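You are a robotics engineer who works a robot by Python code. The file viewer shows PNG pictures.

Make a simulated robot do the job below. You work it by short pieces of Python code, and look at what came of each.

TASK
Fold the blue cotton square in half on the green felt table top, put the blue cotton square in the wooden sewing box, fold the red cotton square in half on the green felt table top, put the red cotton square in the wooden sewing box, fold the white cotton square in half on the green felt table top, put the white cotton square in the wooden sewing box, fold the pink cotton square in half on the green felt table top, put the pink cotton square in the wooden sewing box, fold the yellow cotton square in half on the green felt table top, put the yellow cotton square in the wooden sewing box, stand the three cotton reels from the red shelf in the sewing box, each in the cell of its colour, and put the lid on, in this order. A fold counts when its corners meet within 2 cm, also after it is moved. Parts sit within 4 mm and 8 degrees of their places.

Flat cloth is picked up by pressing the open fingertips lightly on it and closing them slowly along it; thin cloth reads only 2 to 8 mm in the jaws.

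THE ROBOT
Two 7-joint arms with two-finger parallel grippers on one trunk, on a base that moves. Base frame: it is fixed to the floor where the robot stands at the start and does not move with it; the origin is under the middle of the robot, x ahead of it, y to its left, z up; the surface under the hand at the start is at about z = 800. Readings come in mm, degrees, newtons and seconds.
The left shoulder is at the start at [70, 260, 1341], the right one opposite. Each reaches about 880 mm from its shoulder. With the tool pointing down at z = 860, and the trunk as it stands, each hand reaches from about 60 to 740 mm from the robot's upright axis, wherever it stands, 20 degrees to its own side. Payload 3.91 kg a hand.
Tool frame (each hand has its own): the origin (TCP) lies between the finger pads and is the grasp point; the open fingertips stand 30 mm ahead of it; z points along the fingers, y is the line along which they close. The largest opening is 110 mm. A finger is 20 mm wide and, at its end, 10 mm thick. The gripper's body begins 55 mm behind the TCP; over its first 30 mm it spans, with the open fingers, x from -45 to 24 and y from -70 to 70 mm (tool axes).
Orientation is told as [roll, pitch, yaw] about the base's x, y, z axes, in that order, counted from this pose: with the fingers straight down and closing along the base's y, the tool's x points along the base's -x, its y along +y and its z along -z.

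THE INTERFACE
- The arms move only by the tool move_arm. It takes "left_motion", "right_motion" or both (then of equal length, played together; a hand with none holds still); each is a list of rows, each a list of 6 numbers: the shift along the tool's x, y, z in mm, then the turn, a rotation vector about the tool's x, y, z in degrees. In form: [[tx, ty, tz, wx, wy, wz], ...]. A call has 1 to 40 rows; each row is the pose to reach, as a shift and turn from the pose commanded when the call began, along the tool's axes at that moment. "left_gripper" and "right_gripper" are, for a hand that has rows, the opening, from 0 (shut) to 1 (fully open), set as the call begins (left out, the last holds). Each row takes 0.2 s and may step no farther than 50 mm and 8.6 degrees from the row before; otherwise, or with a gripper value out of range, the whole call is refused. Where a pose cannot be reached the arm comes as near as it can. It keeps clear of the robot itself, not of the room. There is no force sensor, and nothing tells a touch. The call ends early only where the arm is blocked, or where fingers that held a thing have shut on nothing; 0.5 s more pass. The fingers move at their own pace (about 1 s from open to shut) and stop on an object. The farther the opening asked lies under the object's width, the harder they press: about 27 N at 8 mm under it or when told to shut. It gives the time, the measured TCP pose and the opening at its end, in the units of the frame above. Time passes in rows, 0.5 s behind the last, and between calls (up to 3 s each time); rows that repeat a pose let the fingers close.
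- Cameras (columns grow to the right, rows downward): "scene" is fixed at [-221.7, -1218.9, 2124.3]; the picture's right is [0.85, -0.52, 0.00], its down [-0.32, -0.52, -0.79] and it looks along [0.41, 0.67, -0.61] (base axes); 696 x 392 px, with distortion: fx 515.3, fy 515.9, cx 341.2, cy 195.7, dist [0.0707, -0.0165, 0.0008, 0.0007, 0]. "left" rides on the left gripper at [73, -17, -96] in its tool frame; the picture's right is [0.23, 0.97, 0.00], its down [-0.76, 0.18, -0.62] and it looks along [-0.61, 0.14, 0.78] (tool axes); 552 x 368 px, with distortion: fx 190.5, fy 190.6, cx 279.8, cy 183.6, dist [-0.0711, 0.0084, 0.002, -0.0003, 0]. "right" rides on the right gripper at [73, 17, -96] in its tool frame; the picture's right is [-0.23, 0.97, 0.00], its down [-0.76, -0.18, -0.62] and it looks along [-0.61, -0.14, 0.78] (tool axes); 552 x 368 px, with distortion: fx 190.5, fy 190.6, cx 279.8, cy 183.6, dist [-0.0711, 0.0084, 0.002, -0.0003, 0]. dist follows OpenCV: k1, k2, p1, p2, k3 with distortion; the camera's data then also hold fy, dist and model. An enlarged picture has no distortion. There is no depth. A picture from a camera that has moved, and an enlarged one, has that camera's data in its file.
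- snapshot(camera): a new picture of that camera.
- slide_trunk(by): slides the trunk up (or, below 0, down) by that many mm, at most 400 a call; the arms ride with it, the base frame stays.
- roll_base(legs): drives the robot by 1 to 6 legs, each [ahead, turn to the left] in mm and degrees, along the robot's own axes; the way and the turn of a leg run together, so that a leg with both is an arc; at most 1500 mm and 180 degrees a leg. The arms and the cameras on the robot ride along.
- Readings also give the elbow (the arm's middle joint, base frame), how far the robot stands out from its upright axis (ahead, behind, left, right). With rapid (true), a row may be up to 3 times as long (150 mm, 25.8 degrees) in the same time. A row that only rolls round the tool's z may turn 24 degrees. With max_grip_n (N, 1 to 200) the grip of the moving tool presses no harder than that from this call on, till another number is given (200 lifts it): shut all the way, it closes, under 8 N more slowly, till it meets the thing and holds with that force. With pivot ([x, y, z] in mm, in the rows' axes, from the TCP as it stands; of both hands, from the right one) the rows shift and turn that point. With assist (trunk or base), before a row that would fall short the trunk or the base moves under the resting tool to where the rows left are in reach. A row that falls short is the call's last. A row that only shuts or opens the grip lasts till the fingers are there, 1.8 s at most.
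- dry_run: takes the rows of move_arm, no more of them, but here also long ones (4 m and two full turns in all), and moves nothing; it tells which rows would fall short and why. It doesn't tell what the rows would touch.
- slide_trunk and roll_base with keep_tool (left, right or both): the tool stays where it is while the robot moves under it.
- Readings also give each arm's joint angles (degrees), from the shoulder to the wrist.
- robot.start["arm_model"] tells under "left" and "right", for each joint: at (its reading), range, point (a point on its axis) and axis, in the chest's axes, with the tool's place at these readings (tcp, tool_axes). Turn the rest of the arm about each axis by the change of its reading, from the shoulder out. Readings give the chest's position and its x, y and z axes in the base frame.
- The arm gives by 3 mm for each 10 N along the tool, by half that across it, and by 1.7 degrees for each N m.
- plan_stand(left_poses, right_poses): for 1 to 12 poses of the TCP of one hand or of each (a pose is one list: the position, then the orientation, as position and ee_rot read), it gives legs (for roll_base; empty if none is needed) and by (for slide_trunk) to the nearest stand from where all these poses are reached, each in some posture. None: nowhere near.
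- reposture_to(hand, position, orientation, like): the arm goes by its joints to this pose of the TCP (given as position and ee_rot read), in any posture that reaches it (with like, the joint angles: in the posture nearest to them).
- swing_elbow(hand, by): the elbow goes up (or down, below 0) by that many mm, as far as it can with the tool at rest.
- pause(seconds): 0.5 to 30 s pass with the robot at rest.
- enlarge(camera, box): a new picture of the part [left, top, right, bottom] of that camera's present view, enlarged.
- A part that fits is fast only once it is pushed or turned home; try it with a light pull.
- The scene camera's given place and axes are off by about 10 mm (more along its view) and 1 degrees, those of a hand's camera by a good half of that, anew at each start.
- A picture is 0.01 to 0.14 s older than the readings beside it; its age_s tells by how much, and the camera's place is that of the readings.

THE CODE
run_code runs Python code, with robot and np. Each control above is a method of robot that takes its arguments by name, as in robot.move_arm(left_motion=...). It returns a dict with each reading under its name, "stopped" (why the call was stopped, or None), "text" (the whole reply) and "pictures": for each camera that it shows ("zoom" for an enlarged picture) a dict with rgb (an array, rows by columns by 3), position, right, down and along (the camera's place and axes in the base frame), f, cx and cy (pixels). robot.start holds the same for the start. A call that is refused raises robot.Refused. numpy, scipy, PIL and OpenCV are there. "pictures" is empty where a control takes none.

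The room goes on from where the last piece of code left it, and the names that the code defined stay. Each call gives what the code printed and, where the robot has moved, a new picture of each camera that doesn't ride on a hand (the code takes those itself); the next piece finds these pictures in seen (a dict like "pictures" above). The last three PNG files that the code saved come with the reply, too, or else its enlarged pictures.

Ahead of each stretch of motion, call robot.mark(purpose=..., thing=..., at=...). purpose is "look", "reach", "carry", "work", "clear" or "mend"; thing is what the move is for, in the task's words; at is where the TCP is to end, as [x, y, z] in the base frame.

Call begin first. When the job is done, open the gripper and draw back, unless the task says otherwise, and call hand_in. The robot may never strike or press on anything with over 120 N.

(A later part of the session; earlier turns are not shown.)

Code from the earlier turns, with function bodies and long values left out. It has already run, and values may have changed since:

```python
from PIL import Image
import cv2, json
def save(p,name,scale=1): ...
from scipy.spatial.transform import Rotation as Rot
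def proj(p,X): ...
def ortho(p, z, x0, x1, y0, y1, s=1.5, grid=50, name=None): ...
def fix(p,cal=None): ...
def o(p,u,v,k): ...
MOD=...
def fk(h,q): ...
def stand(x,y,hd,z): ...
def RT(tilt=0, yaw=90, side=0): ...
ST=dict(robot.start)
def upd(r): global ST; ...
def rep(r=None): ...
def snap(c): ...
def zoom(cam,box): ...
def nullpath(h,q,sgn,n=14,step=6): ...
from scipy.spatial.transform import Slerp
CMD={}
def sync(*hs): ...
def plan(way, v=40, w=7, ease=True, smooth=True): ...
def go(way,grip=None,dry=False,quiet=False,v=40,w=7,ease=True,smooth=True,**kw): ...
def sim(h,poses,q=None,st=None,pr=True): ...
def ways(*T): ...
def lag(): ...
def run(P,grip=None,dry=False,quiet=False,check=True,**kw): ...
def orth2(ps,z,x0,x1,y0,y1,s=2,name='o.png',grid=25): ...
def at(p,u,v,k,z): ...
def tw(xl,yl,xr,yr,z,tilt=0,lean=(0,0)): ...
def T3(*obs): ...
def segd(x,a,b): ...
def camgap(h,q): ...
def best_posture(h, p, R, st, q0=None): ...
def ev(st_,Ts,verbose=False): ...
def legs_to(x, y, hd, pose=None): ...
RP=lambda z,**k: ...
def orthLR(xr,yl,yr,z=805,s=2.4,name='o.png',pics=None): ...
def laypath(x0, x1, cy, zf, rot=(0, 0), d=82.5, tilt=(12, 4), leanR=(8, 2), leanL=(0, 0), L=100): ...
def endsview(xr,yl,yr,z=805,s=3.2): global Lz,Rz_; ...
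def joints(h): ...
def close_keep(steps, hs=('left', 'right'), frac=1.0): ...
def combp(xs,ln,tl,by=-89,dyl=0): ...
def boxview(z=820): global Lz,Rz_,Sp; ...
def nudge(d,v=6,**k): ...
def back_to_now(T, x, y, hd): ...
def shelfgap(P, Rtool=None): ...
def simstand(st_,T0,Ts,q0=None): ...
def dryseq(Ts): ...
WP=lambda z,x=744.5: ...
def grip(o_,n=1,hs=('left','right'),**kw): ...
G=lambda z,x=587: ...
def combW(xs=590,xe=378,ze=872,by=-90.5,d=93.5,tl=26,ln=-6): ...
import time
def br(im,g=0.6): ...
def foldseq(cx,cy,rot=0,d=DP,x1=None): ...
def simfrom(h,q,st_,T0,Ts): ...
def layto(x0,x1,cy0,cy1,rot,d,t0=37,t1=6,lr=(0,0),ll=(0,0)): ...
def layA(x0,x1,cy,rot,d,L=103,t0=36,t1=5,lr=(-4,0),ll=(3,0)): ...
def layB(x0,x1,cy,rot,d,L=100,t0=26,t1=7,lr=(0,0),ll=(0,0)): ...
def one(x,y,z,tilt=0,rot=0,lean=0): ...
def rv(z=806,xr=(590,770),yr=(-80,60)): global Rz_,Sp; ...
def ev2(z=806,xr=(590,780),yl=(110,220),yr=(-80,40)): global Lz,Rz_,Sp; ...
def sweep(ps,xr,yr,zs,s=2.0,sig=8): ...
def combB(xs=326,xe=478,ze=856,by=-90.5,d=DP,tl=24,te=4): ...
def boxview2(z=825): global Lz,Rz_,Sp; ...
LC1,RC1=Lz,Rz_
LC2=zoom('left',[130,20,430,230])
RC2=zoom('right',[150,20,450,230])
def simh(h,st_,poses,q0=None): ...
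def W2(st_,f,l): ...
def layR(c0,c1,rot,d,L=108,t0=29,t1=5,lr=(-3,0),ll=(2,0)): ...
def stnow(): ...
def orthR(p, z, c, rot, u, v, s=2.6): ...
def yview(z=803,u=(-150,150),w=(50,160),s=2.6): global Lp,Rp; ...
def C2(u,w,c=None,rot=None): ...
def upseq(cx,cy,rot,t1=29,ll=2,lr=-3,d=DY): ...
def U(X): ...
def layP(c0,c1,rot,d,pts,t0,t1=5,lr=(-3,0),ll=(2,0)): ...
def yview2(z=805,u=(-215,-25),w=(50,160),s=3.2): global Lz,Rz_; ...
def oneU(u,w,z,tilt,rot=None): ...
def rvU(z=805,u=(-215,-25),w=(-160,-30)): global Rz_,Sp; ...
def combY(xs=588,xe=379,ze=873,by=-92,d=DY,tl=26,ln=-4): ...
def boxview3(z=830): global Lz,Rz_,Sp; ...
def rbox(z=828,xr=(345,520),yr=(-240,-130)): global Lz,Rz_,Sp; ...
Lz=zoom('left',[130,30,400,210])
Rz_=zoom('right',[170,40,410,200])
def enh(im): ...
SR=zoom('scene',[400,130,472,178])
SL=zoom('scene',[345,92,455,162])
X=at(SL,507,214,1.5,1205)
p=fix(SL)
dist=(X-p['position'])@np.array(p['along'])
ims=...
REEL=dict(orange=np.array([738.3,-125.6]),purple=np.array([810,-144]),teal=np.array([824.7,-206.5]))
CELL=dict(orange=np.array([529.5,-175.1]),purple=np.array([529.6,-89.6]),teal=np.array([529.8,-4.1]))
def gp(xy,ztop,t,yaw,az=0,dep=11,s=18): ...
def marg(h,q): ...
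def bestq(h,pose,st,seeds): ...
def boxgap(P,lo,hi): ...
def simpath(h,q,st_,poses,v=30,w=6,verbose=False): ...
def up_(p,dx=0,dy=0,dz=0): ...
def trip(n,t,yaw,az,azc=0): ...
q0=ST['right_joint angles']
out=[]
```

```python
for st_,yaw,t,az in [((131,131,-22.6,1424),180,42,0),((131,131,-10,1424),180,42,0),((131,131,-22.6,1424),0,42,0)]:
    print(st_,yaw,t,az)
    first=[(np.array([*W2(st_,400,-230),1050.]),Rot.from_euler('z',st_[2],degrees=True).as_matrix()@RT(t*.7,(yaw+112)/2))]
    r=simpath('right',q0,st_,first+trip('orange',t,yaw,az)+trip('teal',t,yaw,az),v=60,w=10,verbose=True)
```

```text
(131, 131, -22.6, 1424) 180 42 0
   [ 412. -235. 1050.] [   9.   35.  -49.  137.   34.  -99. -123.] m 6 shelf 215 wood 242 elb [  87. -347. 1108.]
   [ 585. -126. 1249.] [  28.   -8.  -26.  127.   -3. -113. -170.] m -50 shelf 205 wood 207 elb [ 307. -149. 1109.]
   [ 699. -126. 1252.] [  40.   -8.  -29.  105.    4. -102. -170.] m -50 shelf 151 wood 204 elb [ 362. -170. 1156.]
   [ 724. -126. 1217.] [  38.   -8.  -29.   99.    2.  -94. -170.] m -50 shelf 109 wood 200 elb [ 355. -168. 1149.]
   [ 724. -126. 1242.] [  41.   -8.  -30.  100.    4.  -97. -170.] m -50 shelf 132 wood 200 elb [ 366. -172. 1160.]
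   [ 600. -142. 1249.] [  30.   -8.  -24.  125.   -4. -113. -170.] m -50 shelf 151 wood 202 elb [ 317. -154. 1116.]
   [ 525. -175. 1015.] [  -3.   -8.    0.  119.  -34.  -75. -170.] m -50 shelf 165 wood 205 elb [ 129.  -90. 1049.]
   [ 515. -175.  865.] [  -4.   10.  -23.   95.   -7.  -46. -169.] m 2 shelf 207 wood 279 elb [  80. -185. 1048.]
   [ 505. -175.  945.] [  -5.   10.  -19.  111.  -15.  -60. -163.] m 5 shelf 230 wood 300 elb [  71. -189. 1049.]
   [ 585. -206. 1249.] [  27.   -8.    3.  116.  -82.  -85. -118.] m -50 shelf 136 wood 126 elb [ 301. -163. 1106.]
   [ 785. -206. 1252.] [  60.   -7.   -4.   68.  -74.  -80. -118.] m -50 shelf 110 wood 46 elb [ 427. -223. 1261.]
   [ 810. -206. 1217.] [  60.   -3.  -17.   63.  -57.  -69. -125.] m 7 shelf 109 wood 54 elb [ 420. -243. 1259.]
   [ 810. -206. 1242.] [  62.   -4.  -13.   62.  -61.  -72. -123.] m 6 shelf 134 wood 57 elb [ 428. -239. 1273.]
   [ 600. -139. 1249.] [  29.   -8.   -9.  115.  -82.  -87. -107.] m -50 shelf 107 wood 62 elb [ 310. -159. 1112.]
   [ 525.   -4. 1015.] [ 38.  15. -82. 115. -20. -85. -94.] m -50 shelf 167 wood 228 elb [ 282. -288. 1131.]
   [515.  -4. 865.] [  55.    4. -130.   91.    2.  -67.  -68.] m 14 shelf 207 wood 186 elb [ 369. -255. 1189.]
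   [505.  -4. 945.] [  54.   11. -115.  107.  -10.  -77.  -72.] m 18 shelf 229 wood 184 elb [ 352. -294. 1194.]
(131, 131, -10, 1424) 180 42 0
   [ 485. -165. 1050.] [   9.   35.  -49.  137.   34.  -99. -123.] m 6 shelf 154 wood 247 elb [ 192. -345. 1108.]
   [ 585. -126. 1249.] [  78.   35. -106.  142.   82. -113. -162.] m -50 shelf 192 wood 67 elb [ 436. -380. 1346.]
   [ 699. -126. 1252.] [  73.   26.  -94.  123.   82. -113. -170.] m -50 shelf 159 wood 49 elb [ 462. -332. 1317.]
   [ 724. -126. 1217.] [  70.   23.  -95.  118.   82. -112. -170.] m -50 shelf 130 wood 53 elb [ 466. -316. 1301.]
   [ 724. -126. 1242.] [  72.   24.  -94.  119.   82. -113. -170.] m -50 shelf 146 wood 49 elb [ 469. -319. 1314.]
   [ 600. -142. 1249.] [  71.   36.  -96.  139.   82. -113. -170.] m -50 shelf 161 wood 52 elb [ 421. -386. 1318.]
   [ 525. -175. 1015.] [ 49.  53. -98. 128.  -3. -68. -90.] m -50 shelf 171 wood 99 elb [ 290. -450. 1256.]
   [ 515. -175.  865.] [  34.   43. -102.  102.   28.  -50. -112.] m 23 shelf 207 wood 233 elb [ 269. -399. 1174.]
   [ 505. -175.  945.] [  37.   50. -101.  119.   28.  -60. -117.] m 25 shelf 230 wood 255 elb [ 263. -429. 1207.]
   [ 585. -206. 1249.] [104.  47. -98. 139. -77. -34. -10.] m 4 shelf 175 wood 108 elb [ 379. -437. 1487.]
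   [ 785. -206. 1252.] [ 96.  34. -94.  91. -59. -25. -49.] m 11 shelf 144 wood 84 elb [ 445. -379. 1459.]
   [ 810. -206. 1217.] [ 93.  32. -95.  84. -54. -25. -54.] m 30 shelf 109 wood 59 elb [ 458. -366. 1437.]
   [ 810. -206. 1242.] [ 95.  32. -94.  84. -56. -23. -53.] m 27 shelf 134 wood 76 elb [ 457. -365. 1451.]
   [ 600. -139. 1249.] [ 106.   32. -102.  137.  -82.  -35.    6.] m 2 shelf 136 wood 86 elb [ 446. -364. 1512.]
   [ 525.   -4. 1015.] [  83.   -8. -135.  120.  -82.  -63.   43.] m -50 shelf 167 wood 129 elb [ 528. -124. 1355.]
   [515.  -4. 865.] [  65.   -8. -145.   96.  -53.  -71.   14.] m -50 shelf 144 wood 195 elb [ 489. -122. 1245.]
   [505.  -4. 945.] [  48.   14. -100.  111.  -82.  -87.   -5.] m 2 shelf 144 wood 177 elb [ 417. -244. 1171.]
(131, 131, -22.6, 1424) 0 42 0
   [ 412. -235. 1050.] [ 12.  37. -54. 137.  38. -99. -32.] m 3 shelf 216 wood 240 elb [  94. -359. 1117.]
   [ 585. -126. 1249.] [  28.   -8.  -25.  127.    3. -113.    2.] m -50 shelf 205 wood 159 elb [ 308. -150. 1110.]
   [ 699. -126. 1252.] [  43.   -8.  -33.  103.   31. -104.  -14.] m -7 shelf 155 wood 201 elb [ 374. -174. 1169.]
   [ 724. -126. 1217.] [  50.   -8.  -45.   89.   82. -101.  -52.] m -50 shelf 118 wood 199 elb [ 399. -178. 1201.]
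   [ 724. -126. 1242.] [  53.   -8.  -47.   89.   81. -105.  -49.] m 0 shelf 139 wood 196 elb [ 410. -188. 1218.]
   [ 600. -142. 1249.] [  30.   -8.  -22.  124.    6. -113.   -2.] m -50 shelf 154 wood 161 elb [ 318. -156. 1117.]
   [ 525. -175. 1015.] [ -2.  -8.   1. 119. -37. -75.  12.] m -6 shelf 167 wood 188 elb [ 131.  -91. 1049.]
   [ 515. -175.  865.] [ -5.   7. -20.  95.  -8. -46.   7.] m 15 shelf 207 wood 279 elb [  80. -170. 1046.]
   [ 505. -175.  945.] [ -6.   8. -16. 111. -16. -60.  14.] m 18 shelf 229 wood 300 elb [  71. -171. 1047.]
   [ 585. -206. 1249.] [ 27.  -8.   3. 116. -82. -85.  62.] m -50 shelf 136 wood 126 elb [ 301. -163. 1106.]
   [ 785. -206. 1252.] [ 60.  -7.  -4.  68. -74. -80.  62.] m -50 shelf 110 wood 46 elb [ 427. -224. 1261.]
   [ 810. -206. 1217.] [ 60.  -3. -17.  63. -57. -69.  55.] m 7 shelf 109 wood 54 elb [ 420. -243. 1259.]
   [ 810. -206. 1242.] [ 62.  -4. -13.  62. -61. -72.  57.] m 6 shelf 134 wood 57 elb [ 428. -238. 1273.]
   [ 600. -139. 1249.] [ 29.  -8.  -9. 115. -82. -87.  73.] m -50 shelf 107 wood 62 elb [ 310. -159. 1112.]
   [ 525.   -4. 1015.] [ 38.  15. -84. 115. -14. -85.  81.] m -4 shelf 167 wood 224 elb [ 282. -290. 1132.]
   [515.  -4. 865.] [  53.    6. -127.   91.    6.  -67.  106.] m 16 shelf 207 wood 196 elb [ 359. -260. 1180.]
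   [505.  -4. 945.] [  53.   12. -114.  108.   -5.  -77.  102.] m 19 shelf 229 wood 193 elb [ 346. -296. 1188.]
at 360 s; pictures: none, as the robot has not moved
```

```python
def swingq(h,q,dz):
    if abs(dz)<1: return np.array(q,float)
    z0=fk(h,q)[2][3][2]
    for qq,e in nullpath(h,q,np.sign(dz),n=70,step=4):
        if abs(e[2]-z0)>=abs(dz): return qq
    return qq
def trip(n,t,yaw,az,azc=0):
    G=gp(REEL[n],1208,t,yaw,az,7,22);Cc=gp(CELL[n],855.5,t,yaw,azc,7,22)
    ym=(REEL[n][1]*2+CELL[n][1])/3
    return [gp((630,ym),1180,t,yaw,az*.7,7,22),up_(G,-45,0,40),G,up_(G,-3,0,22),gp((645,ym),1228,t,yaw,az*.7,7,22),gp((590,(ym+CELL[n][1])/2),1080,t,yaw,az*.3,7,22),up_(Cc,0,0,60),Cc,up_(Cc,0,0,60)]
out=[];tt=time.time()
for st_ in [(131,131,-22.6,1424),(85,150,-22.6,1424),(60,140,-8,1424),(30,135,0,1424)]:
    for t in (42,):
        for az in (0,20):
            first=[(np.array([*W2(st_,430,-200),1000.]),Rot.from_euler('z',st_[2],degrees=True).as_matrix()@RT(t*.7,150)),gp((520,-150),1040,t,180,0,7,22)]
            q1=simpath('right',q0,st_,first,v=60,w=10)[-1][3]
            for dz in (0,100,200,280):
                q2=swingq('right',q1,dz)
                r=simpath('right',q2,st_,trip('orange',t,180,az)+trip('purple',t,180,az)+trip('teal',t,180,az),v=70,w=10)
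                out.append((min(x[0] for x in r),sum(x[0]<0 for x in r),min(x[1] for x in r),min(x[2] for x in r),st_,t,az,dz,q2.round(0).tolist()))
print(time.time()-tt)
for x in sorted(out,key=lambda x:(x[1],-x[0]))[:16]: print([round(v) for v in x[:4]],x[4:])
```

```text
12.602269172668457
[13, 0, 110, 71] ((85, 150, -22.6, 1424), 42, 20, 280, [76.0, 29.0, -111.0, 119.0, -38.0, -59.0, -48.0])
[6, 0, 110, 101] ((85, 150, -22.6, 1424), 42, 0, 280, [76.0, 29.0, -111.0, 119.0, -38.0, -59.0, -48.0])
[2, 0, 110, 90] ((85, 150, -22.6, 1424), 42, 0, 100, [37.0, 29.0, -54.0, 117.0, -64.0, -67.0, -74.0])
[2, 0, 110, 90] ((85, 150, -22.6, 1424), 42, 0, 200, [60.0, 33.0, -88.0, 118.0, -49.0, -62.0, -58.0])
[2, 0, 110, 62] ((85, 150, -22.6, 1424), 42, 20, 100, [37.0, 29.0, -54.0, 117.0, -64.0, -67.0, -74.0])
[2, 0, 110, 69] ((85, 150, -22.6, 1424), 42, 20, 200, [60.0, 33.0, -88.0, 118.0, -49.0, -62.0, -58.0])
[-50, 6, 110, 62] ((85, 150, -22.6, 1424), 42, 20, 0, [2.0, -8.0, -5.0, 119.0, -29.0, -81.0, -170.0])
[-50, 10, 107, 90] ((85, 150, -22.6, 1424), 42, 0, 0, [2.0, -8.0, -5.0, 119.0, -29.0, -81.0, -170.0])
[-50, 11, 75, 30] ((131, 131, -22.6, 1424), 42, 20, 0, [-5.0, -8.0, -6.0, 127.0, -29.0, -81.0, -170.0])
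[-50, 11, 75, 30] ((131, 131, -22.6, 1424), 42, 20, 100, [-4.0, -9.0, -4.0, 127.0, -37.0, -81.0, -165.0])
[-50, 11, 75, 30] ((131, 131, -22.6, 1424), 42, 20, 200, [-4.0, -9.0, -4.0, 127.0, -37.0, -81.0, -165.0])
[-50, 11, 75, 30] ((131, 131, -22.6, 1424), 42, 20, 280, [-4.0, -9.0, -4.0, 127.0, -37.0, -81.0, -165.0])
[-50, 11, 84, 31] ((60, 140, -8, 1424), 42, 20, 0, [-2.0, -8.0, 9.0, 126.0, -29.0, -81.0, -170.0])
[-50, 11, 84, 31] ((60, 140, -8, 1424), 42, 20, 100, [-1.0, -9.0, 12.0, 126.0, -38.0, -81.0, -163.0])
[-50, 11, 84, 31] ((60, 140, -8, 1424), 42, 20, 200, [-1.0, -9.0, 12.0, 126.0, -38.0, -81.0, -163.0])
[-50, 11, 84, 31] ((60, 140, -8, 1424), 42, 20, 280, [-1.0, -9.0, 12.0, 126.0, -38.0, -81.0, -163.0])
at 360 s; pictures: none, as the robot has not moved
```

```python
def lidtrip(t,az):
    G=gp((812,79),1198,t,180,az,7,22);Pl=gp((447,-89),899,t,180,az,7,22)
    return [gp((620,30),1180,t,180,az,7,22),up_(G,-45,0,40),G,up_(G,0,0,25),gp((550,0),1225,t,180,az,7,22),gp((480,-70),1060,t,180,az,7,22),Pl,up_(Pl,0,0,60)]
out=[];tt=time.time()
for st_ in [(131,131,-22.6,1424),(85,150,-22.6,1424),(70,148,-12,1424)]:
  for dz in (120,220,300):
    q1=swingq('right',q0,dz)
    for t in (38,46):
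        for az in (5,25):
            first=[gp((520,-150),1040,t,180,0,7,22)]
            r=simpath('right',q1,st_,first+trip('orange',t,180,az)+trip('purple',t,180,az)+trip('teal',t,180,az),v=70,w=10)
            r2=simpath('right',r[-1][3],st_,lidtrip(t,az),v=70,w=10)
            out.append((min(x[0] for x in r),sum(x[0]<0 for x in r),min(x[1] for x in r),min(x[2] for x in r),min(x[0] for x in r2),min(x[2] for x in r2),st_,t,az,dz,q1.round(0).tolist()))
print(time.time()-tt)
for x in sorted(out,key=lambda x:(x[1],-x[0]))[:20]: print([round(v) for v in x[:6]],x[6:])
```

```text
16.387929677963257
[-50, 2, 102, 38, -50, 146] ((85, 150, -22.6, 1424), 46, 25, 120, [23.0, 20.0, -66.0, 106.0, 88.0, -114.0, -133.0])
[-50, 2, 102, 38, -50, 146] ((85, 150, -22.6, 1424), 46, 25, 220, [23.0, 20.0, -66.0, 106.0, 88.0, -114.0, -133.0])
[-50, 2, 102, 38, -50, 146] ((85, 150, -22.6, 1424), 46, 25, 300, [23.0, 20.0, -66.0, 106.0, 88.0, -114.0, -133.0])
[-50, 6, 54, 14, -50, 92] ((131, 131, -22.6, 1424), 46, 25, 120, [23.0, 20.0, -66.0, 106.0, 88.0, -114.0, -133.0])
[-50, 6, 54, 14, -50, 92] ((131, 131, -22.6, 1424), 46, 25, 220, [23.0, 20.0, -66.0, 106.0, 88.0, -114.0, -133.0])
[-50, 6, 54, 14, -50, 92] ((131, 131, -22.6, 1424), 46, 25, 300, [23.0, 20.0, -66.0, 106.0, 88.0, -114.0, -133.0])
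[-50, 6, 90, 22, 2, 110] ((70, 148, -12, 1424), 46, 25, 120, [23.0, 20.0, -66.0, 106.0, 88.0, -114.0, -133.0])
[-50, 6, 90, 22, 2, 110] ((70, 148, -12, 1424), 46, 25, 220, [23.0, 20.0, -66.0, 106.0, 88.0, -114.0, -133.0])
[-50, 6, 90, 22, 2, 110] ((70, 148, -12, 1424), 46, 25, 300, [23.0, 20.0, -66.0, 106.0, 88.0, -114.0, -133.0])
[-50, 8, 102, 64, -50, 148] ((85, 150, -22.6, 1424), 46, 5, 120, [23.0, 20.0, -66.0, 106.0, 88.0, -114.0, -133.0])
[-50, 8, 102, 64, -50, 148] ((85, 150, -22.6, 1424), 46, 5, 220, [23.0, 20.0, -66.0, 106.0, 88.0, -114.0, -133.0])
[-50, 8, 102, 64, -50, 148] ((85, 150, -22.6, 1424), 46, 5, 300, [23.0, 20.0, -66.0, 106.0, 88.0, -114.0, -133.0])
[-50, 8, 90, 57, 2, 113] ((70, 148, -12, 1424), 38, 25, 120, [23.0, 20.0, -66.0, 106.0, 88.0, -114.0, -133.0])
[-50, 8, 90, 57, 2, 113] ((70, 148, -12, 1424), 38, 25, 220, [23.0, 20.0, -66.0, 106.0, 88.0, -114.0, -133.0])
[-50, 8, 90, 57, 2, 113] ((70, 148, -12, 1424), 38, 25, 300, [23.0, 20.0, -66.0, 106.0, 88.0, -114.0, -133.0])
[-50, 10, 101, 40, -50, 133] ((131, 131, -22.6, 1424), 46, 5, 120, [23.0, 20.0, -66.0, 106.0, 88.0, -114.0, -133.0])
[-50, 10, 101, 40, -50, 133] ((131, 131, -22.6, 1424), 46, 5, 220, [23.0, 20.0, -66.0, 106.0, 88.0, -114.0, -133.0])
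[-50, 10, 101, 40, -50, 133] ((131, 131, -22.6, 1424), 46, 5, 300, [23.0, 20.0, -66.0, 106.0, 88.0, -114.0, -133.0])
[-50, 12, 81, 68, -50, 100] ((131, 131, -22.6, 1424), 38, 5, 120, [23.0, 20.0, -66.0, 106.0, 88.0, -114.0, -133.0])
[-50, 12, 61, 49, -50, 98] ((131, 131, -22.6, 1424), 38, 25, 120, [23.0, 20.0, -66.0, 106.0, 88.0, -114.0, -133.0])
at 360 s; pictures: none, as the robot has not moved
```

```python
def RA(t,yaw,az): return Rot.from_euler('z',az,degrees=True).as_matrix()@RT(t,yaw)
rs=np.random.default_rng(1);out=[];tt=time.time()
while time.time()-tt<45:
    st_=[(131,131,-22.6,1424),(85,150,-22.6,1424),(57,162,-22.6,1424),(75,150,-14,1424)][rs.integers(4)]
    f,l,z=rs.uniform(380,520),rs.uniform(-230,-40),rs.uniform(980,1120);y1=rs.uniform(100,180);t1=rs.uniform(20,60);a1=rs.uniform(-25,35)
    first=(np.array([*W2(st_,f,l),z]),RA(t1,y1,a1))
    r0=simpath('right',q0,st_,[first],v=40,w=8)
    if r0[0][0]<3: continue
    dz=rs.choice([0,150,280]);q1=swingq('right',r0[0][3],dz)
    if marg('right',q1)<3: continue
    t=rs.choice([40,46]);az=rs.choice([10,22])
    r=simpath('right',q1,st_,trip('orange',t,180,az),v=70,w=10)
    if min(x[0] for x in r)<1: continue
    r+=simpath('right',r[-1][3],st_,trip('purple',t,180,az)+trip('teal',t,180,az),v=70,w=10)
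    out.append((min(min(x[0] for x in r),r0[0][0]),min(x[1] for x in r),min(x[2] for x in r),st_,t,az,dz,np.round([f,l,z,y1,t1,a1]).tolist(),q1.round(0).tolist()))
print(len(out))
for x in sorted(out,key=lambda x:-x[0])[:14]: print([round(v) for v in x[:3]],x[3:])
print([([round(v) for v in x[:3]],x[3:]) for x in sorted(out,key=lambda x:-x[0]) if x[6]==0][:4])
```

```text
20
[13, 102, 61] ((85, 150, -22.6, 1424), np.int64(46), np.int64(22), np.int64(0), [407.0, -209.0, 1018.0, 147.0, 56.0, -9.0], [16.0, 45.0, -84.0, 130.0, 60.0, -50.0, -131.0])
[7, 102, 23] ((131, 131, -22.6, 1424), np.int64(46), np.int64(22), np.int64(150), [503.0, -68.0, 995.0, 131.0, 38.0, -6.0], [52.0, 23.0, -82.0, 106.0, -53.0, -65.0, -7.0])
[6, 102, 88] ((85, 150, -22.6, 1424), np.int64(46), np.int64(10), np.int64(0), [408.0, -45.0, 1093.0, 126.0, 58.0, 4.0], [73.0, 17.0, -117.0, 134.0, -41.0, -91.0, 18.0])
[6, 102, 59] ((75, 150, -14, 1424), np.int64(46), np.int64(22), np.int64(150), [421.0, -45.0, 1048.0, 172.0, 52.0, 22.0], [59.0, 30.0, -118.0, 126.0, 31.0, -65.0, -114.0])
[5, 113, 70] ((85, 150, -22.6, 1424), np.int64(40), np.int64(22), np.int64(0), [440.0, -180.0, 1077.0, 121.0, 55.0, -17.0], [61.0, 39.0, -102.0, 135.0, -42.0, -92.0, 16.0])
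[5, 102, 33] ((131, 131, -22.6, 1424), np.int64(46), np.int64(22), np.int64(150), [519.0, -43.0, 1001.0, 137.0, 39.0, -14.0], [61.0, 14.0, -91.0, 100.0, -65.0, -66.0, 13.0])
[3, 102, 71] ((57, 162, -22.6, 1424), np.int64(46), np.int64(10), np.int64(150), [437.0, -126.0, 984.0, 160.0, 42.0, -5.0], [50.0, 37.0, -102.0, 121.0, 0.0, -72.0, -74.0])
[2, 102, 78] ((75, 150, -14, 1424), np.int64(46), np.int64(10), np.int64(280), [466.0, -41.0, 998.0, 175.0, 45.0, 16.0], [79.0, 14.0, -134.0, 114.0, -7.0, -63.0, -53.0])
[2, 102, 77] ((75, 150, -14, 1424), np.int64(46), np.int64(10), np.int64(0), [402.0, -146.0, 1039.0, 166.0, 46.0, -1.0], [59.0, 36.0, -104.0, 134.0, -39.0, -86.0, -34.0])
[2, 113, 90] ((85, 150, -22.6, 1424), np.int64(40), np.int64(10), np.int64(150), [513.0, -63.0, 1070.0, 100.0, 46.0, -7.0], [59.0, 20.0, -80.0, 114.0, -75.0, -70.0, 47.0])
[2, 102, 34] ((131, 131, -22.6, 1424), np.int64(46), np.int64(10), np.int64(150), [508.0, -78.0, 1055.0, 167.0, 55.0, -4.0], [73.0, 25.0, -126.0, 118.0, 19.0, -72.0, -74.0])
[2, 102, 34] ((131, 131, -22.6, 1424), np.int64(46), np.int64(10), np.int64(0), [402.0, -85.0, 1019.0, 146.0, 57.0, 11.0], [-14.0, 11.0, -22.0, 126.0, -15.0, -51.0, -135.0])
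[2, 102, 92] ((57, 162, -22.6, 1424), np.int64(46), np.int64(10), np.int64(150), [501.0, -91.0, 1064.0, 123.0, 51.0, -10.0], [77.0, 17.0, -112.0, 119.0, -68.0, -75.0, 51.0])
[2, 113, 70] ((131, 131, -22.6, 1424), np.int64(40), np.int64(22), np.int64(280), [475.0, -150.0, 984.0, 113.0, 50.0, -20.0], [72.0, 18.0, -126.0, 114.0, -51.0, -81.0, 60.0])
[([13, 102, 61], ((85, 150, -22.6, 1424), np.int64(46), np.int64(22), np.int64(0), [407.0, -209.0, 1018.0, 147.0, 56.0, -9.0], [16.0, 45.0, -84.0, 130.0, 60.0, -50.0, -131.0])), ([6, 102, 88], ((85, 150, -22.6, 1424), np.int64(46), np.int64(10), np.int64(0), [408.0, -45.0, 1093.0, 126.0, 58.0, 4.0], [73.0, 17.0, -117.0, 134.0, -41.0, -91.0, 18.0])), ([5, 113, 70], ((85, 150, -22.6, 1424), np.int64(40), np.int64(22), np.int64(0), [440.0, -180.0, 1077.0, 121.0, 55.0, -17.0], [61.0, 39.0, -102.0, 135.0, -42.0, -92.0, 16.0])), ([2, 102, 77], ((75, 150, -14, 1424), np.int64(46), np.int64(10), np.int64(0), [402.0, -146.0, 1039.0, 166.0, 46.0, -1.0], [59.0, 36.0, -104.0, 134.0, -39.0, -86.0, -34.0]))]
at 360 s; pictures: none, as the robot has not moved
```

```python
rs=np.random.default_rng(2);out=[];tt=time.time();t=41
while time.time()-tt<55:
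    b=rs.choice([35,50,70]);dh=rs.choice([0,-4,4]);a=np.radians(-22.6+dh/2);st_=(round(131.8-b*np.cos(a)),round(131-b*np.sin(a)),-22.6+dh,1424)
    f,l,z=rs.uniform(385,450),rs.uniform(-240,-150),rs.uniform(990,1090);y1=rs.uniform(125,160);t1=rs.uniform(45,62);a1=rs.uniform(-20,5)
    first=(np.array([*W2(st_,f,l),z]),RA(t1,y1,a1))
    r0=simpath('right',q0,st_,[first],v=25,w=5)
    if r0[0][0]<5: continue
    q1=r0[0][3];az=rs.choice([18,24,30])
    r=simpath('right',q1,st_,trip('orange',t,180,az),v=50,w=8)
    if min(x[0] for x in r)<4: continue
    r+=simpath('right',r[-1][3],st_,trip('purple',t,180,az)+trip('teal',t,180,az),v=70,w=10)
    r2=simpath('right',r[-1][3],st_,lidtrip(t,az),v=70,w=10)
    out.append((min(min(x[0] for x in r),r0[0][0]),min(x[1] for x in r),min(x[2] for x in r),min(x[0] for x in r2),st_,int(az),np.round([f,l,z,y1,t1,a1]).tolist(),q1.round(0).tolist()))
print(len(out))
for x in sorted(out,key=lambda x:-x[0])[:14]: print([round(v) for v in x[:4]],x[4:])
```

```text
96
[11, 112, 64, -50] ((66, 156, np.float64(-18.6), 1424), 24, [424.0, -153.0, 994.0, 156.0, 55.0, -2.0], [36.0, 36.0, -110.0, 122.0, 71.0, -57.0, -133.0])
[11, 111, 77, -50] ((85, 149, np.float64(-18.6), 1424), 18, [431.0, -152.0, 1021.0, 154.0, 54.0, -0.0], [36.0, 38.0, -105.0, 126.0, 66.0, -59.0, -133.0])
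[11, 112, 64, -50] ((85, 149, np.float64(-18.6), 1424), 24, [398.0, -225.0, 1008.0, 146.0, 47.0, -20.0], [69.0, 35.0, -127.0, 131.0, -35.0, -91.0, 9.0])
[11, 111, 64, -50] ((99, 143, np.float64(-18.6), 1424), 24, [427.0, -164.0, 1060.0, 149.0, 60.0, 3.0], [23.0, 44.0, -85.0, 133.0, 52.0, -53.0, -131.0])
[11, 112, 51, -50] ((85, 149, np.float64(-18.6), 1424), 30, [418.0, -230.0, 1012.0, 147.0, 56.0, -9.0], [15.0, 46.0, -81.0, 127.0, 60.0, -51.0, -128.0])
[11, 111, 75, -50] ((85, 149, np.float64(-18.6), 1424), 18, [412.0, -160.0, 1029.0, 151.0, 52.0, 1.0], [21.0, 40.0, -84.0, 131.0, 53.0, -61.0, -134.0])
[11, 111, 77, -50] ((85, 149, np.float64(-18.6), 1424), 18, [437.0, -153.0, 1032.0, 158.0, 54.0, 0.0], [39.0, 39.0, -106.0, 127.0, 64.0, -61.0, -133.0])
[11, 112, 64, -50] ((85, 149, np.float64(-18.6), 1424), 24, [415.0, -174.0, 1016.0, 155.0, 49.0, -2.0], [21.0, 41.0, -83.0, 129.0, 52.0, -63.0, -135.0])
[10, 112, 77, -50] ((66, 156, np.float64(-18.6), 1424), 18, [427.0, -216.0, 1039.0, 133.0, 46.0, -15.0], [62.0, 43.0, -105.0, 133.0, -46.0, -83.0, 10.0])
[10, 112, 51, -50] ((99, 143, np.float64(-18.6), 1424), 30, [418.0, -226.0, 1032.0, 127.0, 59.0, -10.0], [5.0, 41.0, -66.0, 131.0, 58.0, -50.0, -119.0])
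[10, 112, 51, -50] ((85, 149, np.float64(-18.6), 1424), 30, [446.0, -185.0, 1044.0, 146.0, 51.0, -7.0], [39.0, 39.0, -103.0, 130.0, 74.0, -69.0, -129.0])
[9, 112, 77, -50] ((99, 144, np.float64(-22.6), 1424), 18, [398.0, -179.0, 1031.0, 133.0, 52.0, -14.0], [72.0, 28.0, -129.0, 134.0, -42.0, -95.0, 27.0])
[9, 112, 77, -50] ((86, 150, np.float64(-22.6), 1424), 18, [433.0, -214.0, 1060.0, 146.0, 52.0, -12.0], [6.0, 39.0, -55.0, 135.0, 41.0, -66.0, -131.0])
[9, 111, 70, -50] ((85, 149, np.float64(-18.6), 1424), 18, [405.0, -155.0, 1001.0, 140.0, 53.0, -2.0], [20.0, 37.0, -90.0, 126.0, 65.0, -57.0, -129.0])
at 360 s; pictures: none, as the robot has not moved
```

```python
st_=(85,149,-18.6,1424);t=41
first=(np.array([*W2(st_,412,-160),1029]),RA(52,151,1));print(first[0])
r=simpath('right',q0,st_,[first]+trip('orange',t,180,20)+trip('purple',t,180,20)+trip('teal',t,180,20),v=30,w=6,verbose=True)
for az in (20,35): 
    print('lid',az);simpath('right',r[-1][3],st_,lidtrip(t,az),v=40,w=6,verbose=True)
print('left park')
for f,l,z in [(300,230,960),(280,260,930),(330,220,930)]:
    simpath('left',ST['left_joint angles'],st_,[(np.array([*W2(st_,f,l),z]),RA(8,90,-18))],verbose=True)
```

```text
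[ 424.4 -134.1 1029. ]
   [ 424. -134. 1029.] [  22.   41.  -85.  131.   55.  -61. -135.] m 11 shelf 235 wood 289 elb [ 107. -368. 1140.]
   [ 616. -146. 1190.] [ 91.  32. -97. 110. -52. -29. -54.] m 12 shelf 147 wood 129 elb [ 331. -394. 1426.]
   [ 680. -131. 1258.] [ 97.  26. -94.  95. -53. -14. -62.] m 31 shelf 148 wood 130 elb [ 357. -363. 1466.]
   [ 725. -131. 1218.] [ 93.  21. -96.  83. -47. -12. -70.] m 31 shelf 114 wood 108 elb [ 379. -337. 1439.]
   [ 722. -131. 1240.] [ 95.  21. -95.  84. -49. -11. -69.] m 31 shelf 137 wood 121 elb [ 377. -339. 1453.]
   [ 631. -146. 1238.] [ 96.  31. -94. 108. -56. -23. -51.] m 27 shelf 142 wood 124 elb [ 336. -387. 1457.]
   [ 576. -160. 1090.] [  79.   35. -102.  113.  -43.  -44.  -56.] m 29 shelf 138 wood 127 elb [ 311. -403. 1354.]
   [ 515. -175.  925.] [  59.   36. -113.  102.   -1.  -51.  -84.] m 32 shelf 149 wood 142 elb [ 260. -395. 1246.]
   [ 515. -175.  865.] [  53.   32. -116.   91.    7.  -45.  -88.] m 30 shelf 239 wood 247 elb [ 261. -370. 1213.]
   [ 515. -175.  925.] [  58.   36. -113.  102.   -1.  -51.  -84.] m 32 shelf 225 wood 236 elb [ 259. -395. 1245.]
   [ 616. -129. 1190.] [ 90.  30. -95. 110. -54. -31. -52.] m 29 shelf 135 wood 128 elb [ 340. -384. 1419.]
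   [ 751. -149. 1258.] [ 95.  19. -93.  74. -51.  -6. -75.] m 29 shelf 134 wood 115 elb [ 385. -327. 1457.]
   [ 796. -149. 1218.] [ 92.  12. -96.  57. -45.  -1. -82.] m 22 shelf 111 wood 106 elb [ 410. -284. 1432.]
   [ 793. -149. 1240.] [ 94.  12. -95.  58. -48.  -1. -81.] m 22 shelf 133 wood 115 elb [ 408. -288. 1446.]
   [ 631. -129. 1238.] [ 94.  29. -91. 108. -59. -25. -49.] m 24 shelf 133 wood 112 elb [ 346. -378. 1448.]
   [ 576. -109. 1090.] [  78.   27. -100.  113.  -51.  -49.  -46.] m 25 shelf 138 wood 135 elb [ 345. -367. 1345.]
   [515. -90. 925.] [  61.   24. -118.  103.   -6.  -61.  -72.] m 29 shelf 149 wood 149 elb [ 315. -339. 1238.]
   [515. -90. 865.] [  57.   20. -125.   91.    5.  -55.  -76.] m 22 shelf 239 wood 203 elb [ 316. -313. 1211.]
   [515. -90. 925.] [  61.   24. -118.  103.   -6.  -61.  -72.] m 25 shelf 225 wood 199 elb [ 315. -339. 1237.]
   [ 616. -143. 1190.] [ 89.  32. -94. 110. -54. -30. -54.] m 30 shelf 135 wood 128 elb [ 332. -393. 1415.]
   [ 766. -211. 1258.] [ 95.  21. -94.  65. -50.   1. -83.] m 31 shelf 131 wood 85 elb [ 377. -339. 1455.]
   [ 811. -211. 1218.] [ 92.  12. -97.  44. -45.   9. -91.] m 22 shelf 111 wood 72 elb [ 410. -284. 1431.]
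   [ 808. -211. 1240.] [ 94.  13. -97.  46. -47.   8. -90.] m 23 shelf 133 wood 78 elb [ 407. -290. 1444.]
   [ 631. -143. 1238.] [ 93.  31. -90. 108. -60. -25. -52.] m 24 shelf 132 wood 87 elb [ 338. -386. 1442.]
   [ 576.  -73. 1090.] [ 77.  21. -99. 112. -57. -52. -39.] m 24 shelf 138 wood 136 elb [ 369. -336. 1340.]
   [515.  -4. 925.] [  62.   10. -119.   99.  -23.  -67.  -51.] m 20 shelf 148 wood 139 elb [ 365. -261. 1234.]
   [515.  -4. 865.] [  60.    5. -130.   88.  -10.  -61.  -53.] m 15 shelf 228 wood 184 elb [ 369. -230. 1220.]
   [515.  -4. 925.] [  62.   10. -119.   99.  -23.  -67.  -51.] m 17 shelf 220 wood 178 elb [ 365. -261. 1234.]
lid 20
   [ 606.   25. 1190.] [ 81.  10. -82. 107. -73. -40. -42.] m 11 shelf 140 wood 125 elb [ 412. -271. 1370.]
   [ 753.   74. 1248.] [ 89.  -6. -80.  64. -61. -25. -68.] m 4 shelf 130 wood 129 elb [ 444. -170. 1421.]
   [ 798.   74. 1208.] [ 81.  -8. -72.  47. -60. -26. -88.] m -50 shelf 88 wood 191 elb [ 443. -156. 1377.]
   [ 798.   74. 1233.] [ 84.  -8. -72.  48. -62. -24. -85.] m -50 shelf 115 wood 193 elb [ 445. -157. 1396.]
   [ 536.   -5. 1235.] [ 91.  14. -84. 127. -82. -35. -19.] m 2 shelf 126 wood 126 elb [ 403. -298. 1434.]
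   [ 466.  -75. 1070.] [ 58.  35. -85. 130. -56. -57. -62.] m 3 shelf 225 wood 130 elb [ 274. -389. 1253.]
   [433. -94. 909.] [  28.   40.  -84.  110.   -0.  -46. -126.] m 17 shelf 250 wood 239 elb [ 141. -374. 1152.]
   [433. -94. 969.] [  33.   42.  -81.  121.  -12.  -54. -116.] m 23 shelf 284 wood 313 elb [ 154. -393. 1174.]
lid 35
   [ 608.   22. 1190.] [ 89.  15. -95. 107. -50. -26. -61.] m 22 shelf 133 wood 123 elb [ 399. -305. 1418.]
   [ 755.   71. 1248.] [ 95.  -3. -94.  64. -49.  -4. -75.] m 7 shelf 125 wood 136 elb [ 440. -189. 1454.]
   [ 800.   71. 1208.] [  92.   -8. -100.   49.  -42.    3.  -81.] m -50 shelf 97 wood 198 elb [ 446. -156. 1429.]
   [ 800.   71. 1233.] [  95.   -8. -101.   50.  -43.    5.  -79.] m -50 shelf 122 wood 209 elb [ 445. -156. 1448.]
   [ 538.   -8. 1235.] [ 98.  22. -96. 125. -55. -26. -46.] m 7 shelf 126 wood 153 elb [ 372. -342. 1469.]
   [ 468.  -78. 1070.] [  70.   40. -101.  127.  -33.  -41.  -85.] m 15 shelf 213 wood 162 elb [ 272. -420. 1310.]
   [435. -97. 909.] [  46.   41. -104.  108.   -3.  -33. -120.] m 19 shelf 238 wood 212 elb [ 200. -403. 1208.]
   [435. -97. 969.] [  52.   44. -103.  118.  -11.  -38. -112.] m 26 shelf 272 wood 267 elb [ 207. -421. 1240.]
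left park
   [443. 271. 960.] [  -5.   29.  -45.  132.   42. -105.  100.] m 4 shelf 206 wood 473 elb [ 279.  533. 1083.]
   [433. 306. 930.] [-14.  27. -37. 129.  50. -98.  85.] m 4 shelf 218 wood 476 elb [ 228.  539. 1082.]
   [468. 252. 930.] [  -7.   20.  -35.  123.   37. -101.   93.] m 4 shelf 183 wood 473 elb [ 252.  484. 1061.]
at 360 s; pictures: none, as the robot has not moved
```

```python
robot.mark(purpose='reach',thing='orange cotton reel',at=[725,-131,1218])
r=upd(robot.roll_base(legs=[[-50,4]]));print(r['stopped']);rep();sync();stn=stnow()
TR=41;AZ=20
def gr(xy,ztop,az=0): return gp(xy,ztop,TR,180,az,7,22)
first=(np.array([*W2(stn,412,-160),1029]),RA(52,151,1+stn[2]+18.6))
G=gr(REEL['orange'],1208,AZ)
Wr=[first,gr((615,-140),1180,AZ*.7),up_(G,-38,-10,42)]
park=(np.array([*W2(stn,330,215),932]),RA(8,90,stn[2]))
pl0=CMD['left'];Wl=[(pl0[0]*.45+park[0]*.55+[10,0,8],Slerp([0,1],Rot.from_matrix([pl0[1],park[1]]))(.55).as_matrix()),park,park]
P=plan({'left':Wl,'right':Wr},v=38,w=7);print(len(P['right']))
def chk(P):
    for h in P:
        o_=sim(h,P[h],pr=False);print(h,'marg',[int(marg(h,x[0])) if x[2] else -50 for x in o_],'shelf',int(min(shelfgap(x[1]) for x in o_)),'wood',int(min(boxgap(x[1],(565,-1500,1305),(930,-375,1340)) for x in o_)),'ymax',int(max(x[1][3][1] for x in o_)),'q',o_[-1][0].round(0))
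    return run(P,dry=True)
r=chk(P)
```

```text
None
t 361.4 stopped None base [84.8, 146.0, -18.9] chest [86.9, 147.0, 1424.0]
  left [359.4, 39.8, 944.3] [-8.0, 0.1, 94.0] open 22.2 q [  15.    4.  -75.  109.   22. -111.  166.] elb [336.0, 337.0, 1060.0]
  right [425.1, -145.3, 944.1] [-8.1, -0.2, 93.9] open 17.6 q [   8.   12.  -39.  110.   48. -106. -120.] elb [121.0, -201.0, 1057.0]
21
left marg [4, 4, 4, 4, 5, 5, 6, 6, 6, 7, 7, 8, 9, 11, 12, 12, 13, 13, 13, 13, 13] shelf 182 wood 456 ymax 481 q [  -6.   20.  -36.  123.   36. -102.   94.]
right marg [11, 15, 20, 24, 23, 21, 19, 17, 15, 13, 12, 10, 10, 12, 16, 22, 27, 27, 27, 28, 28] shelf 155 wood 128 ymax -204 q [ 95.  26. -89.  93. -56. -15. -65.]
DRY: every row is in reach
at 361 s; pictures: scene
```

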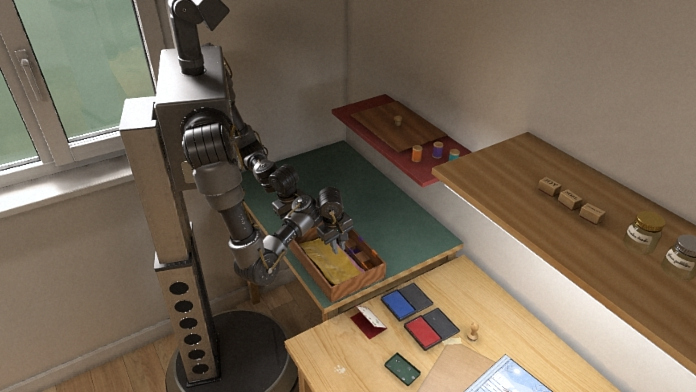

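```python
run(P,grip={'right':54})
Rs1=snap('right');Rz1=zoom('right',[150,30,420,210]);Image.fromarray(np.hstack([Rs1['rgb'],Rz1['rgb'][:368]])).resize((1656,552),Image.LANCZOS).save('b.png')
Image.fromarray(ortho(fix(Rs1),1208,690,870,-250,-70,4,10)).save('o.png')
```

```text
t 366.3 stopped None base [84.9, 146.0, -18.9] chest [85.3, 148.4, 1424.7]
  left [467.9, 244.0, 932.6] [-7.8, 0.2, 71.0] open 22.2 q [  -6.   19.  -36.  123.   36. -102.   94.] elb [256.0, 479.0, 1061.0]
  right [685.5, -138.9, 1261.0] [0.1, 40.9, -159.9] open 54.6 q [ 93.  26. -87.  93. -58. -15. -66.] elb [357.0, -365.0, 1447.0]
at 366 s; pictures: scene, b.png, o.png
```

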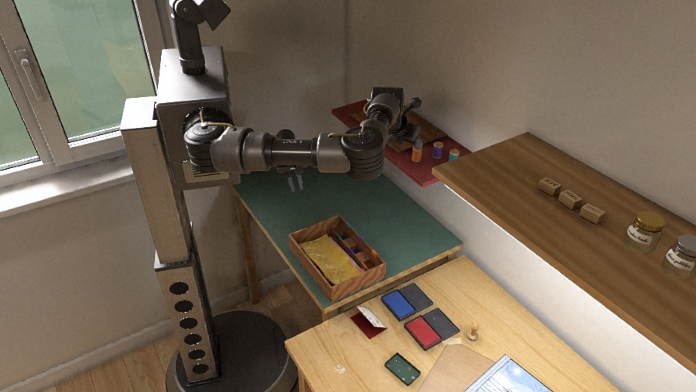

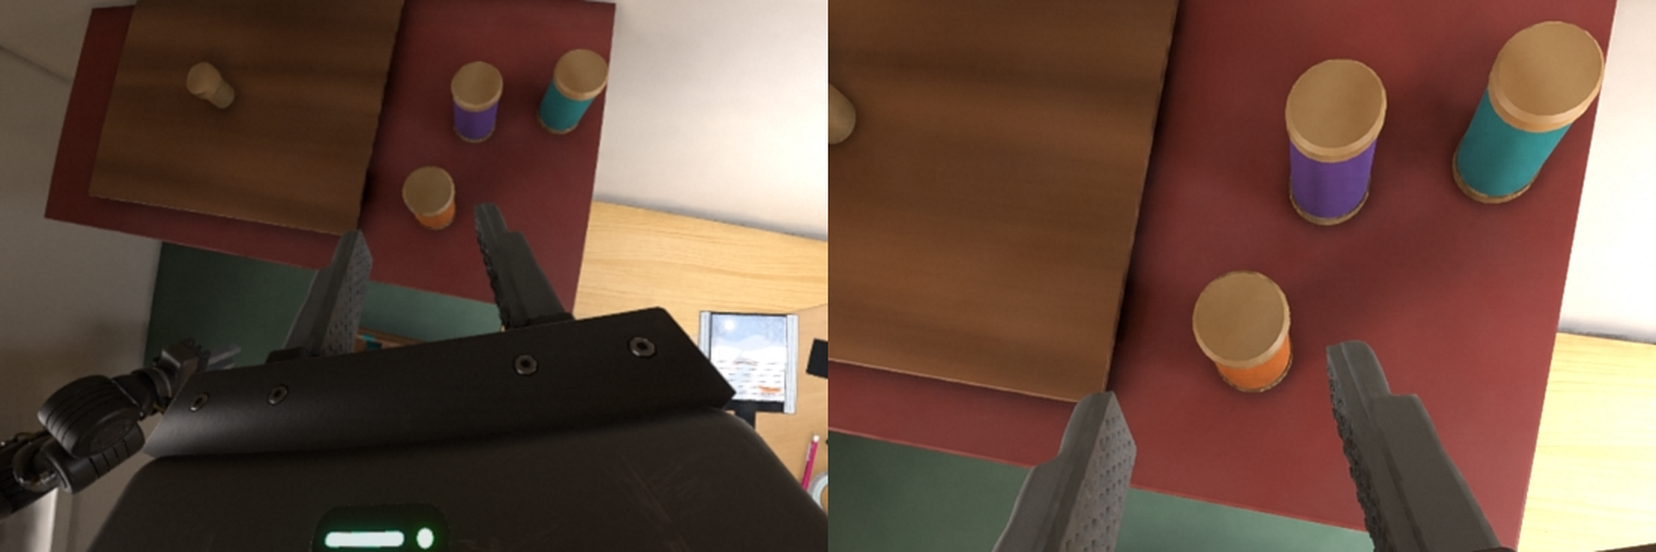

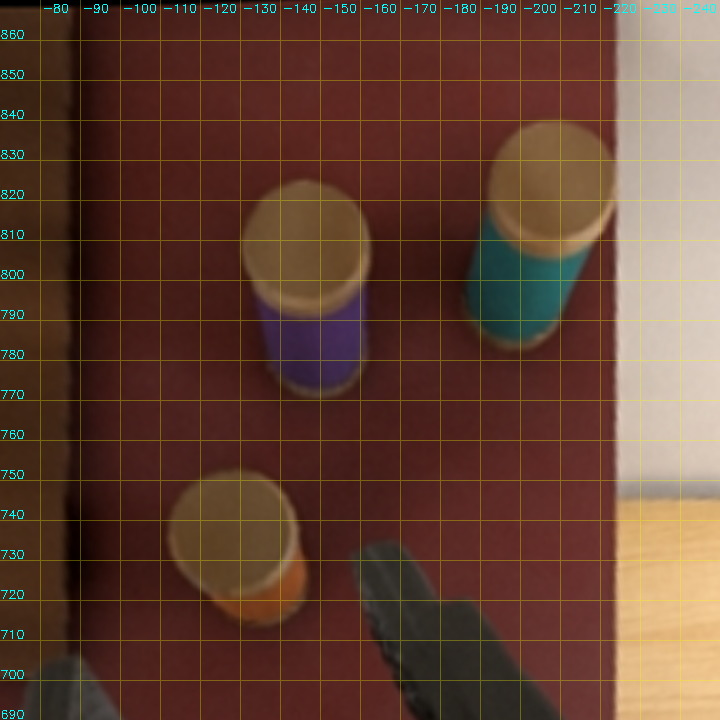

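```python
for n,(a,b) in dict(orange=((1241,313),(299,211)),purple=((1336,103),(552,168)),teal=((1548,69),(749,260))).items():
    print(n,T3(o(Rz1,a[0]-828,a[1],1.5),o(SR,*b,1.5)),at(Rz1,a[0]-828,a[1],1.5,1208).round(1))
def circ(c,z,r,n=48): a=np.linspace(0,2*np.pi,n,endpoint=False);return np.c_[c[0]+r*np.cos(a),c[1]+r*np.sin(a),np.full(n,z)]
def dots(p,sets,k=2,g=.7):
    im=np.array(Image.fromarray(br(p['rgb'],g)).resize((int(p['rgb'].shape[1]*k),int(p['rgb'].shape[0]*k)),Image.LANCZOS))
    for pts,col in sets:
        for u,v in proj(fix(p),pts): cv2.circle(im,(int(round(((u+.5)*k-.5)*8)),int(round(((v+.5)*k-.5)*8))),9,col,-1,cv2.LINE_AA,3)
    return im
Z1=zoom('right',[245,100,335,160]);Z2=zoom('right',[285,25,420,115]);ZK=zoom('right',[105,30,180,80])
c=dict(orange=(736.9,-128.1),purple=(809.6,-146.3),teal=(824.6,-208.5))
def rs_(c,zt=1208,zb=1160,r=16.3): return [(circ(c,zt-1.2,r),(0,255,0)),(circ(c,zb+1.2,r),(0,255,255))]
Image.fromarray(np.hstack([dots(Z1,rs_(c['orange']),1.5),dots(Z2,rs_(c['purple'])+rs_(c['teal']),1.5)])).save('b.png');save(ZK,'a.png',1.5)
```

```text
orange (array([ 737.1, -128.2, 1209.6]), [1.1, 1.1]) [ 738.5 -128.5 1208. ]
purple (array([ 807.6, -146.9, 1210.2]), [0.5, 0.5]) [ 809.8 -146.9 1208. ]
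teal (array([ 823.3, -208.2, 1209.3]), [0.3, 0.3]) [ 824.8 -208.7 1208. ]
at 366 s; pictures: b.png, a.png
```

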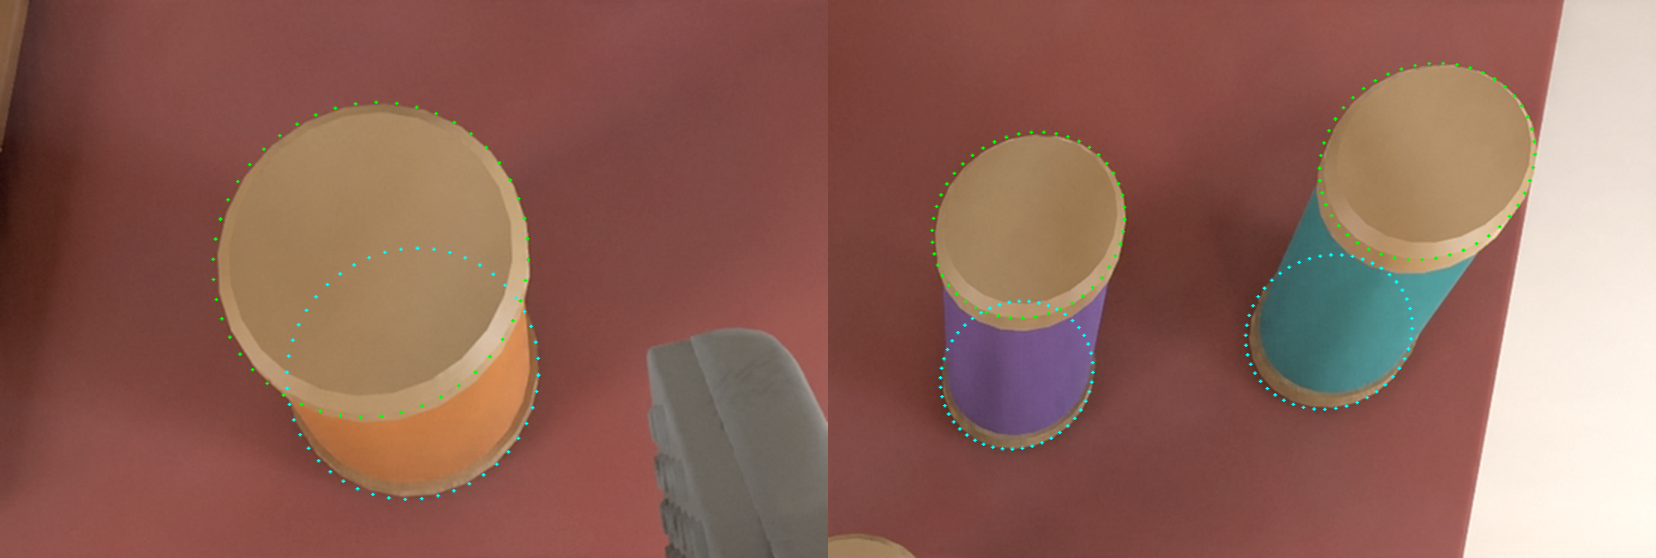

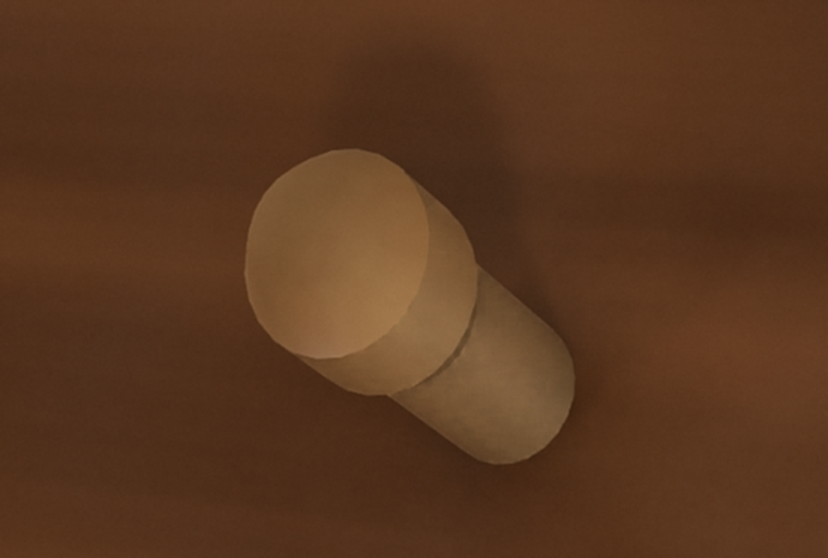

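```python
REEL=dict(orange=np.array([736.9,-128.2]),purple=np.array([809.0,-146.5]),teal=np.array([824.3,-208.5]));ZT=1208.5
G=gr(REEL['orange'],ZT,AZ)
go({'right':[(G[0]-24*G[1][:,2],G[1]),G]},v=14,w=4,quiet=True);print(lag())
Za=zoom('right',[215,85,345,185])
def reelpts(c,zt): return [(circ(c,zt-1.2,16.1),(0,255,0)),(circ(c,zt-46.8,16.1),(0,255,255))]
im0=dots(Za,reelpts(REEL['orange'],ZT),1.5)
grip(24,2,hs=('right',));print(lag())
Zb=zoom('right',[215,85,345,185]);Image.fromarray(np.hstack([im0,dots(Zb,reelpts(REEL['orange'],ZT),1.5)])).save('b.png')
Sp=zoom('scene',[390,120,462,175]);save(Sp,'a.png',1.3)
```

```text
{'left': [-1.0, 0.6, 0.7, 22.2], 'right': [-1.1, 1.4, 0.8, 54.6]}
{'left': [-1.1, 0.6, 0.7, 22.2], 'right': [-0.9, 1.2, 0.7, 30.4]}
at 369 s; pictures: scene, b.png, a.png
```

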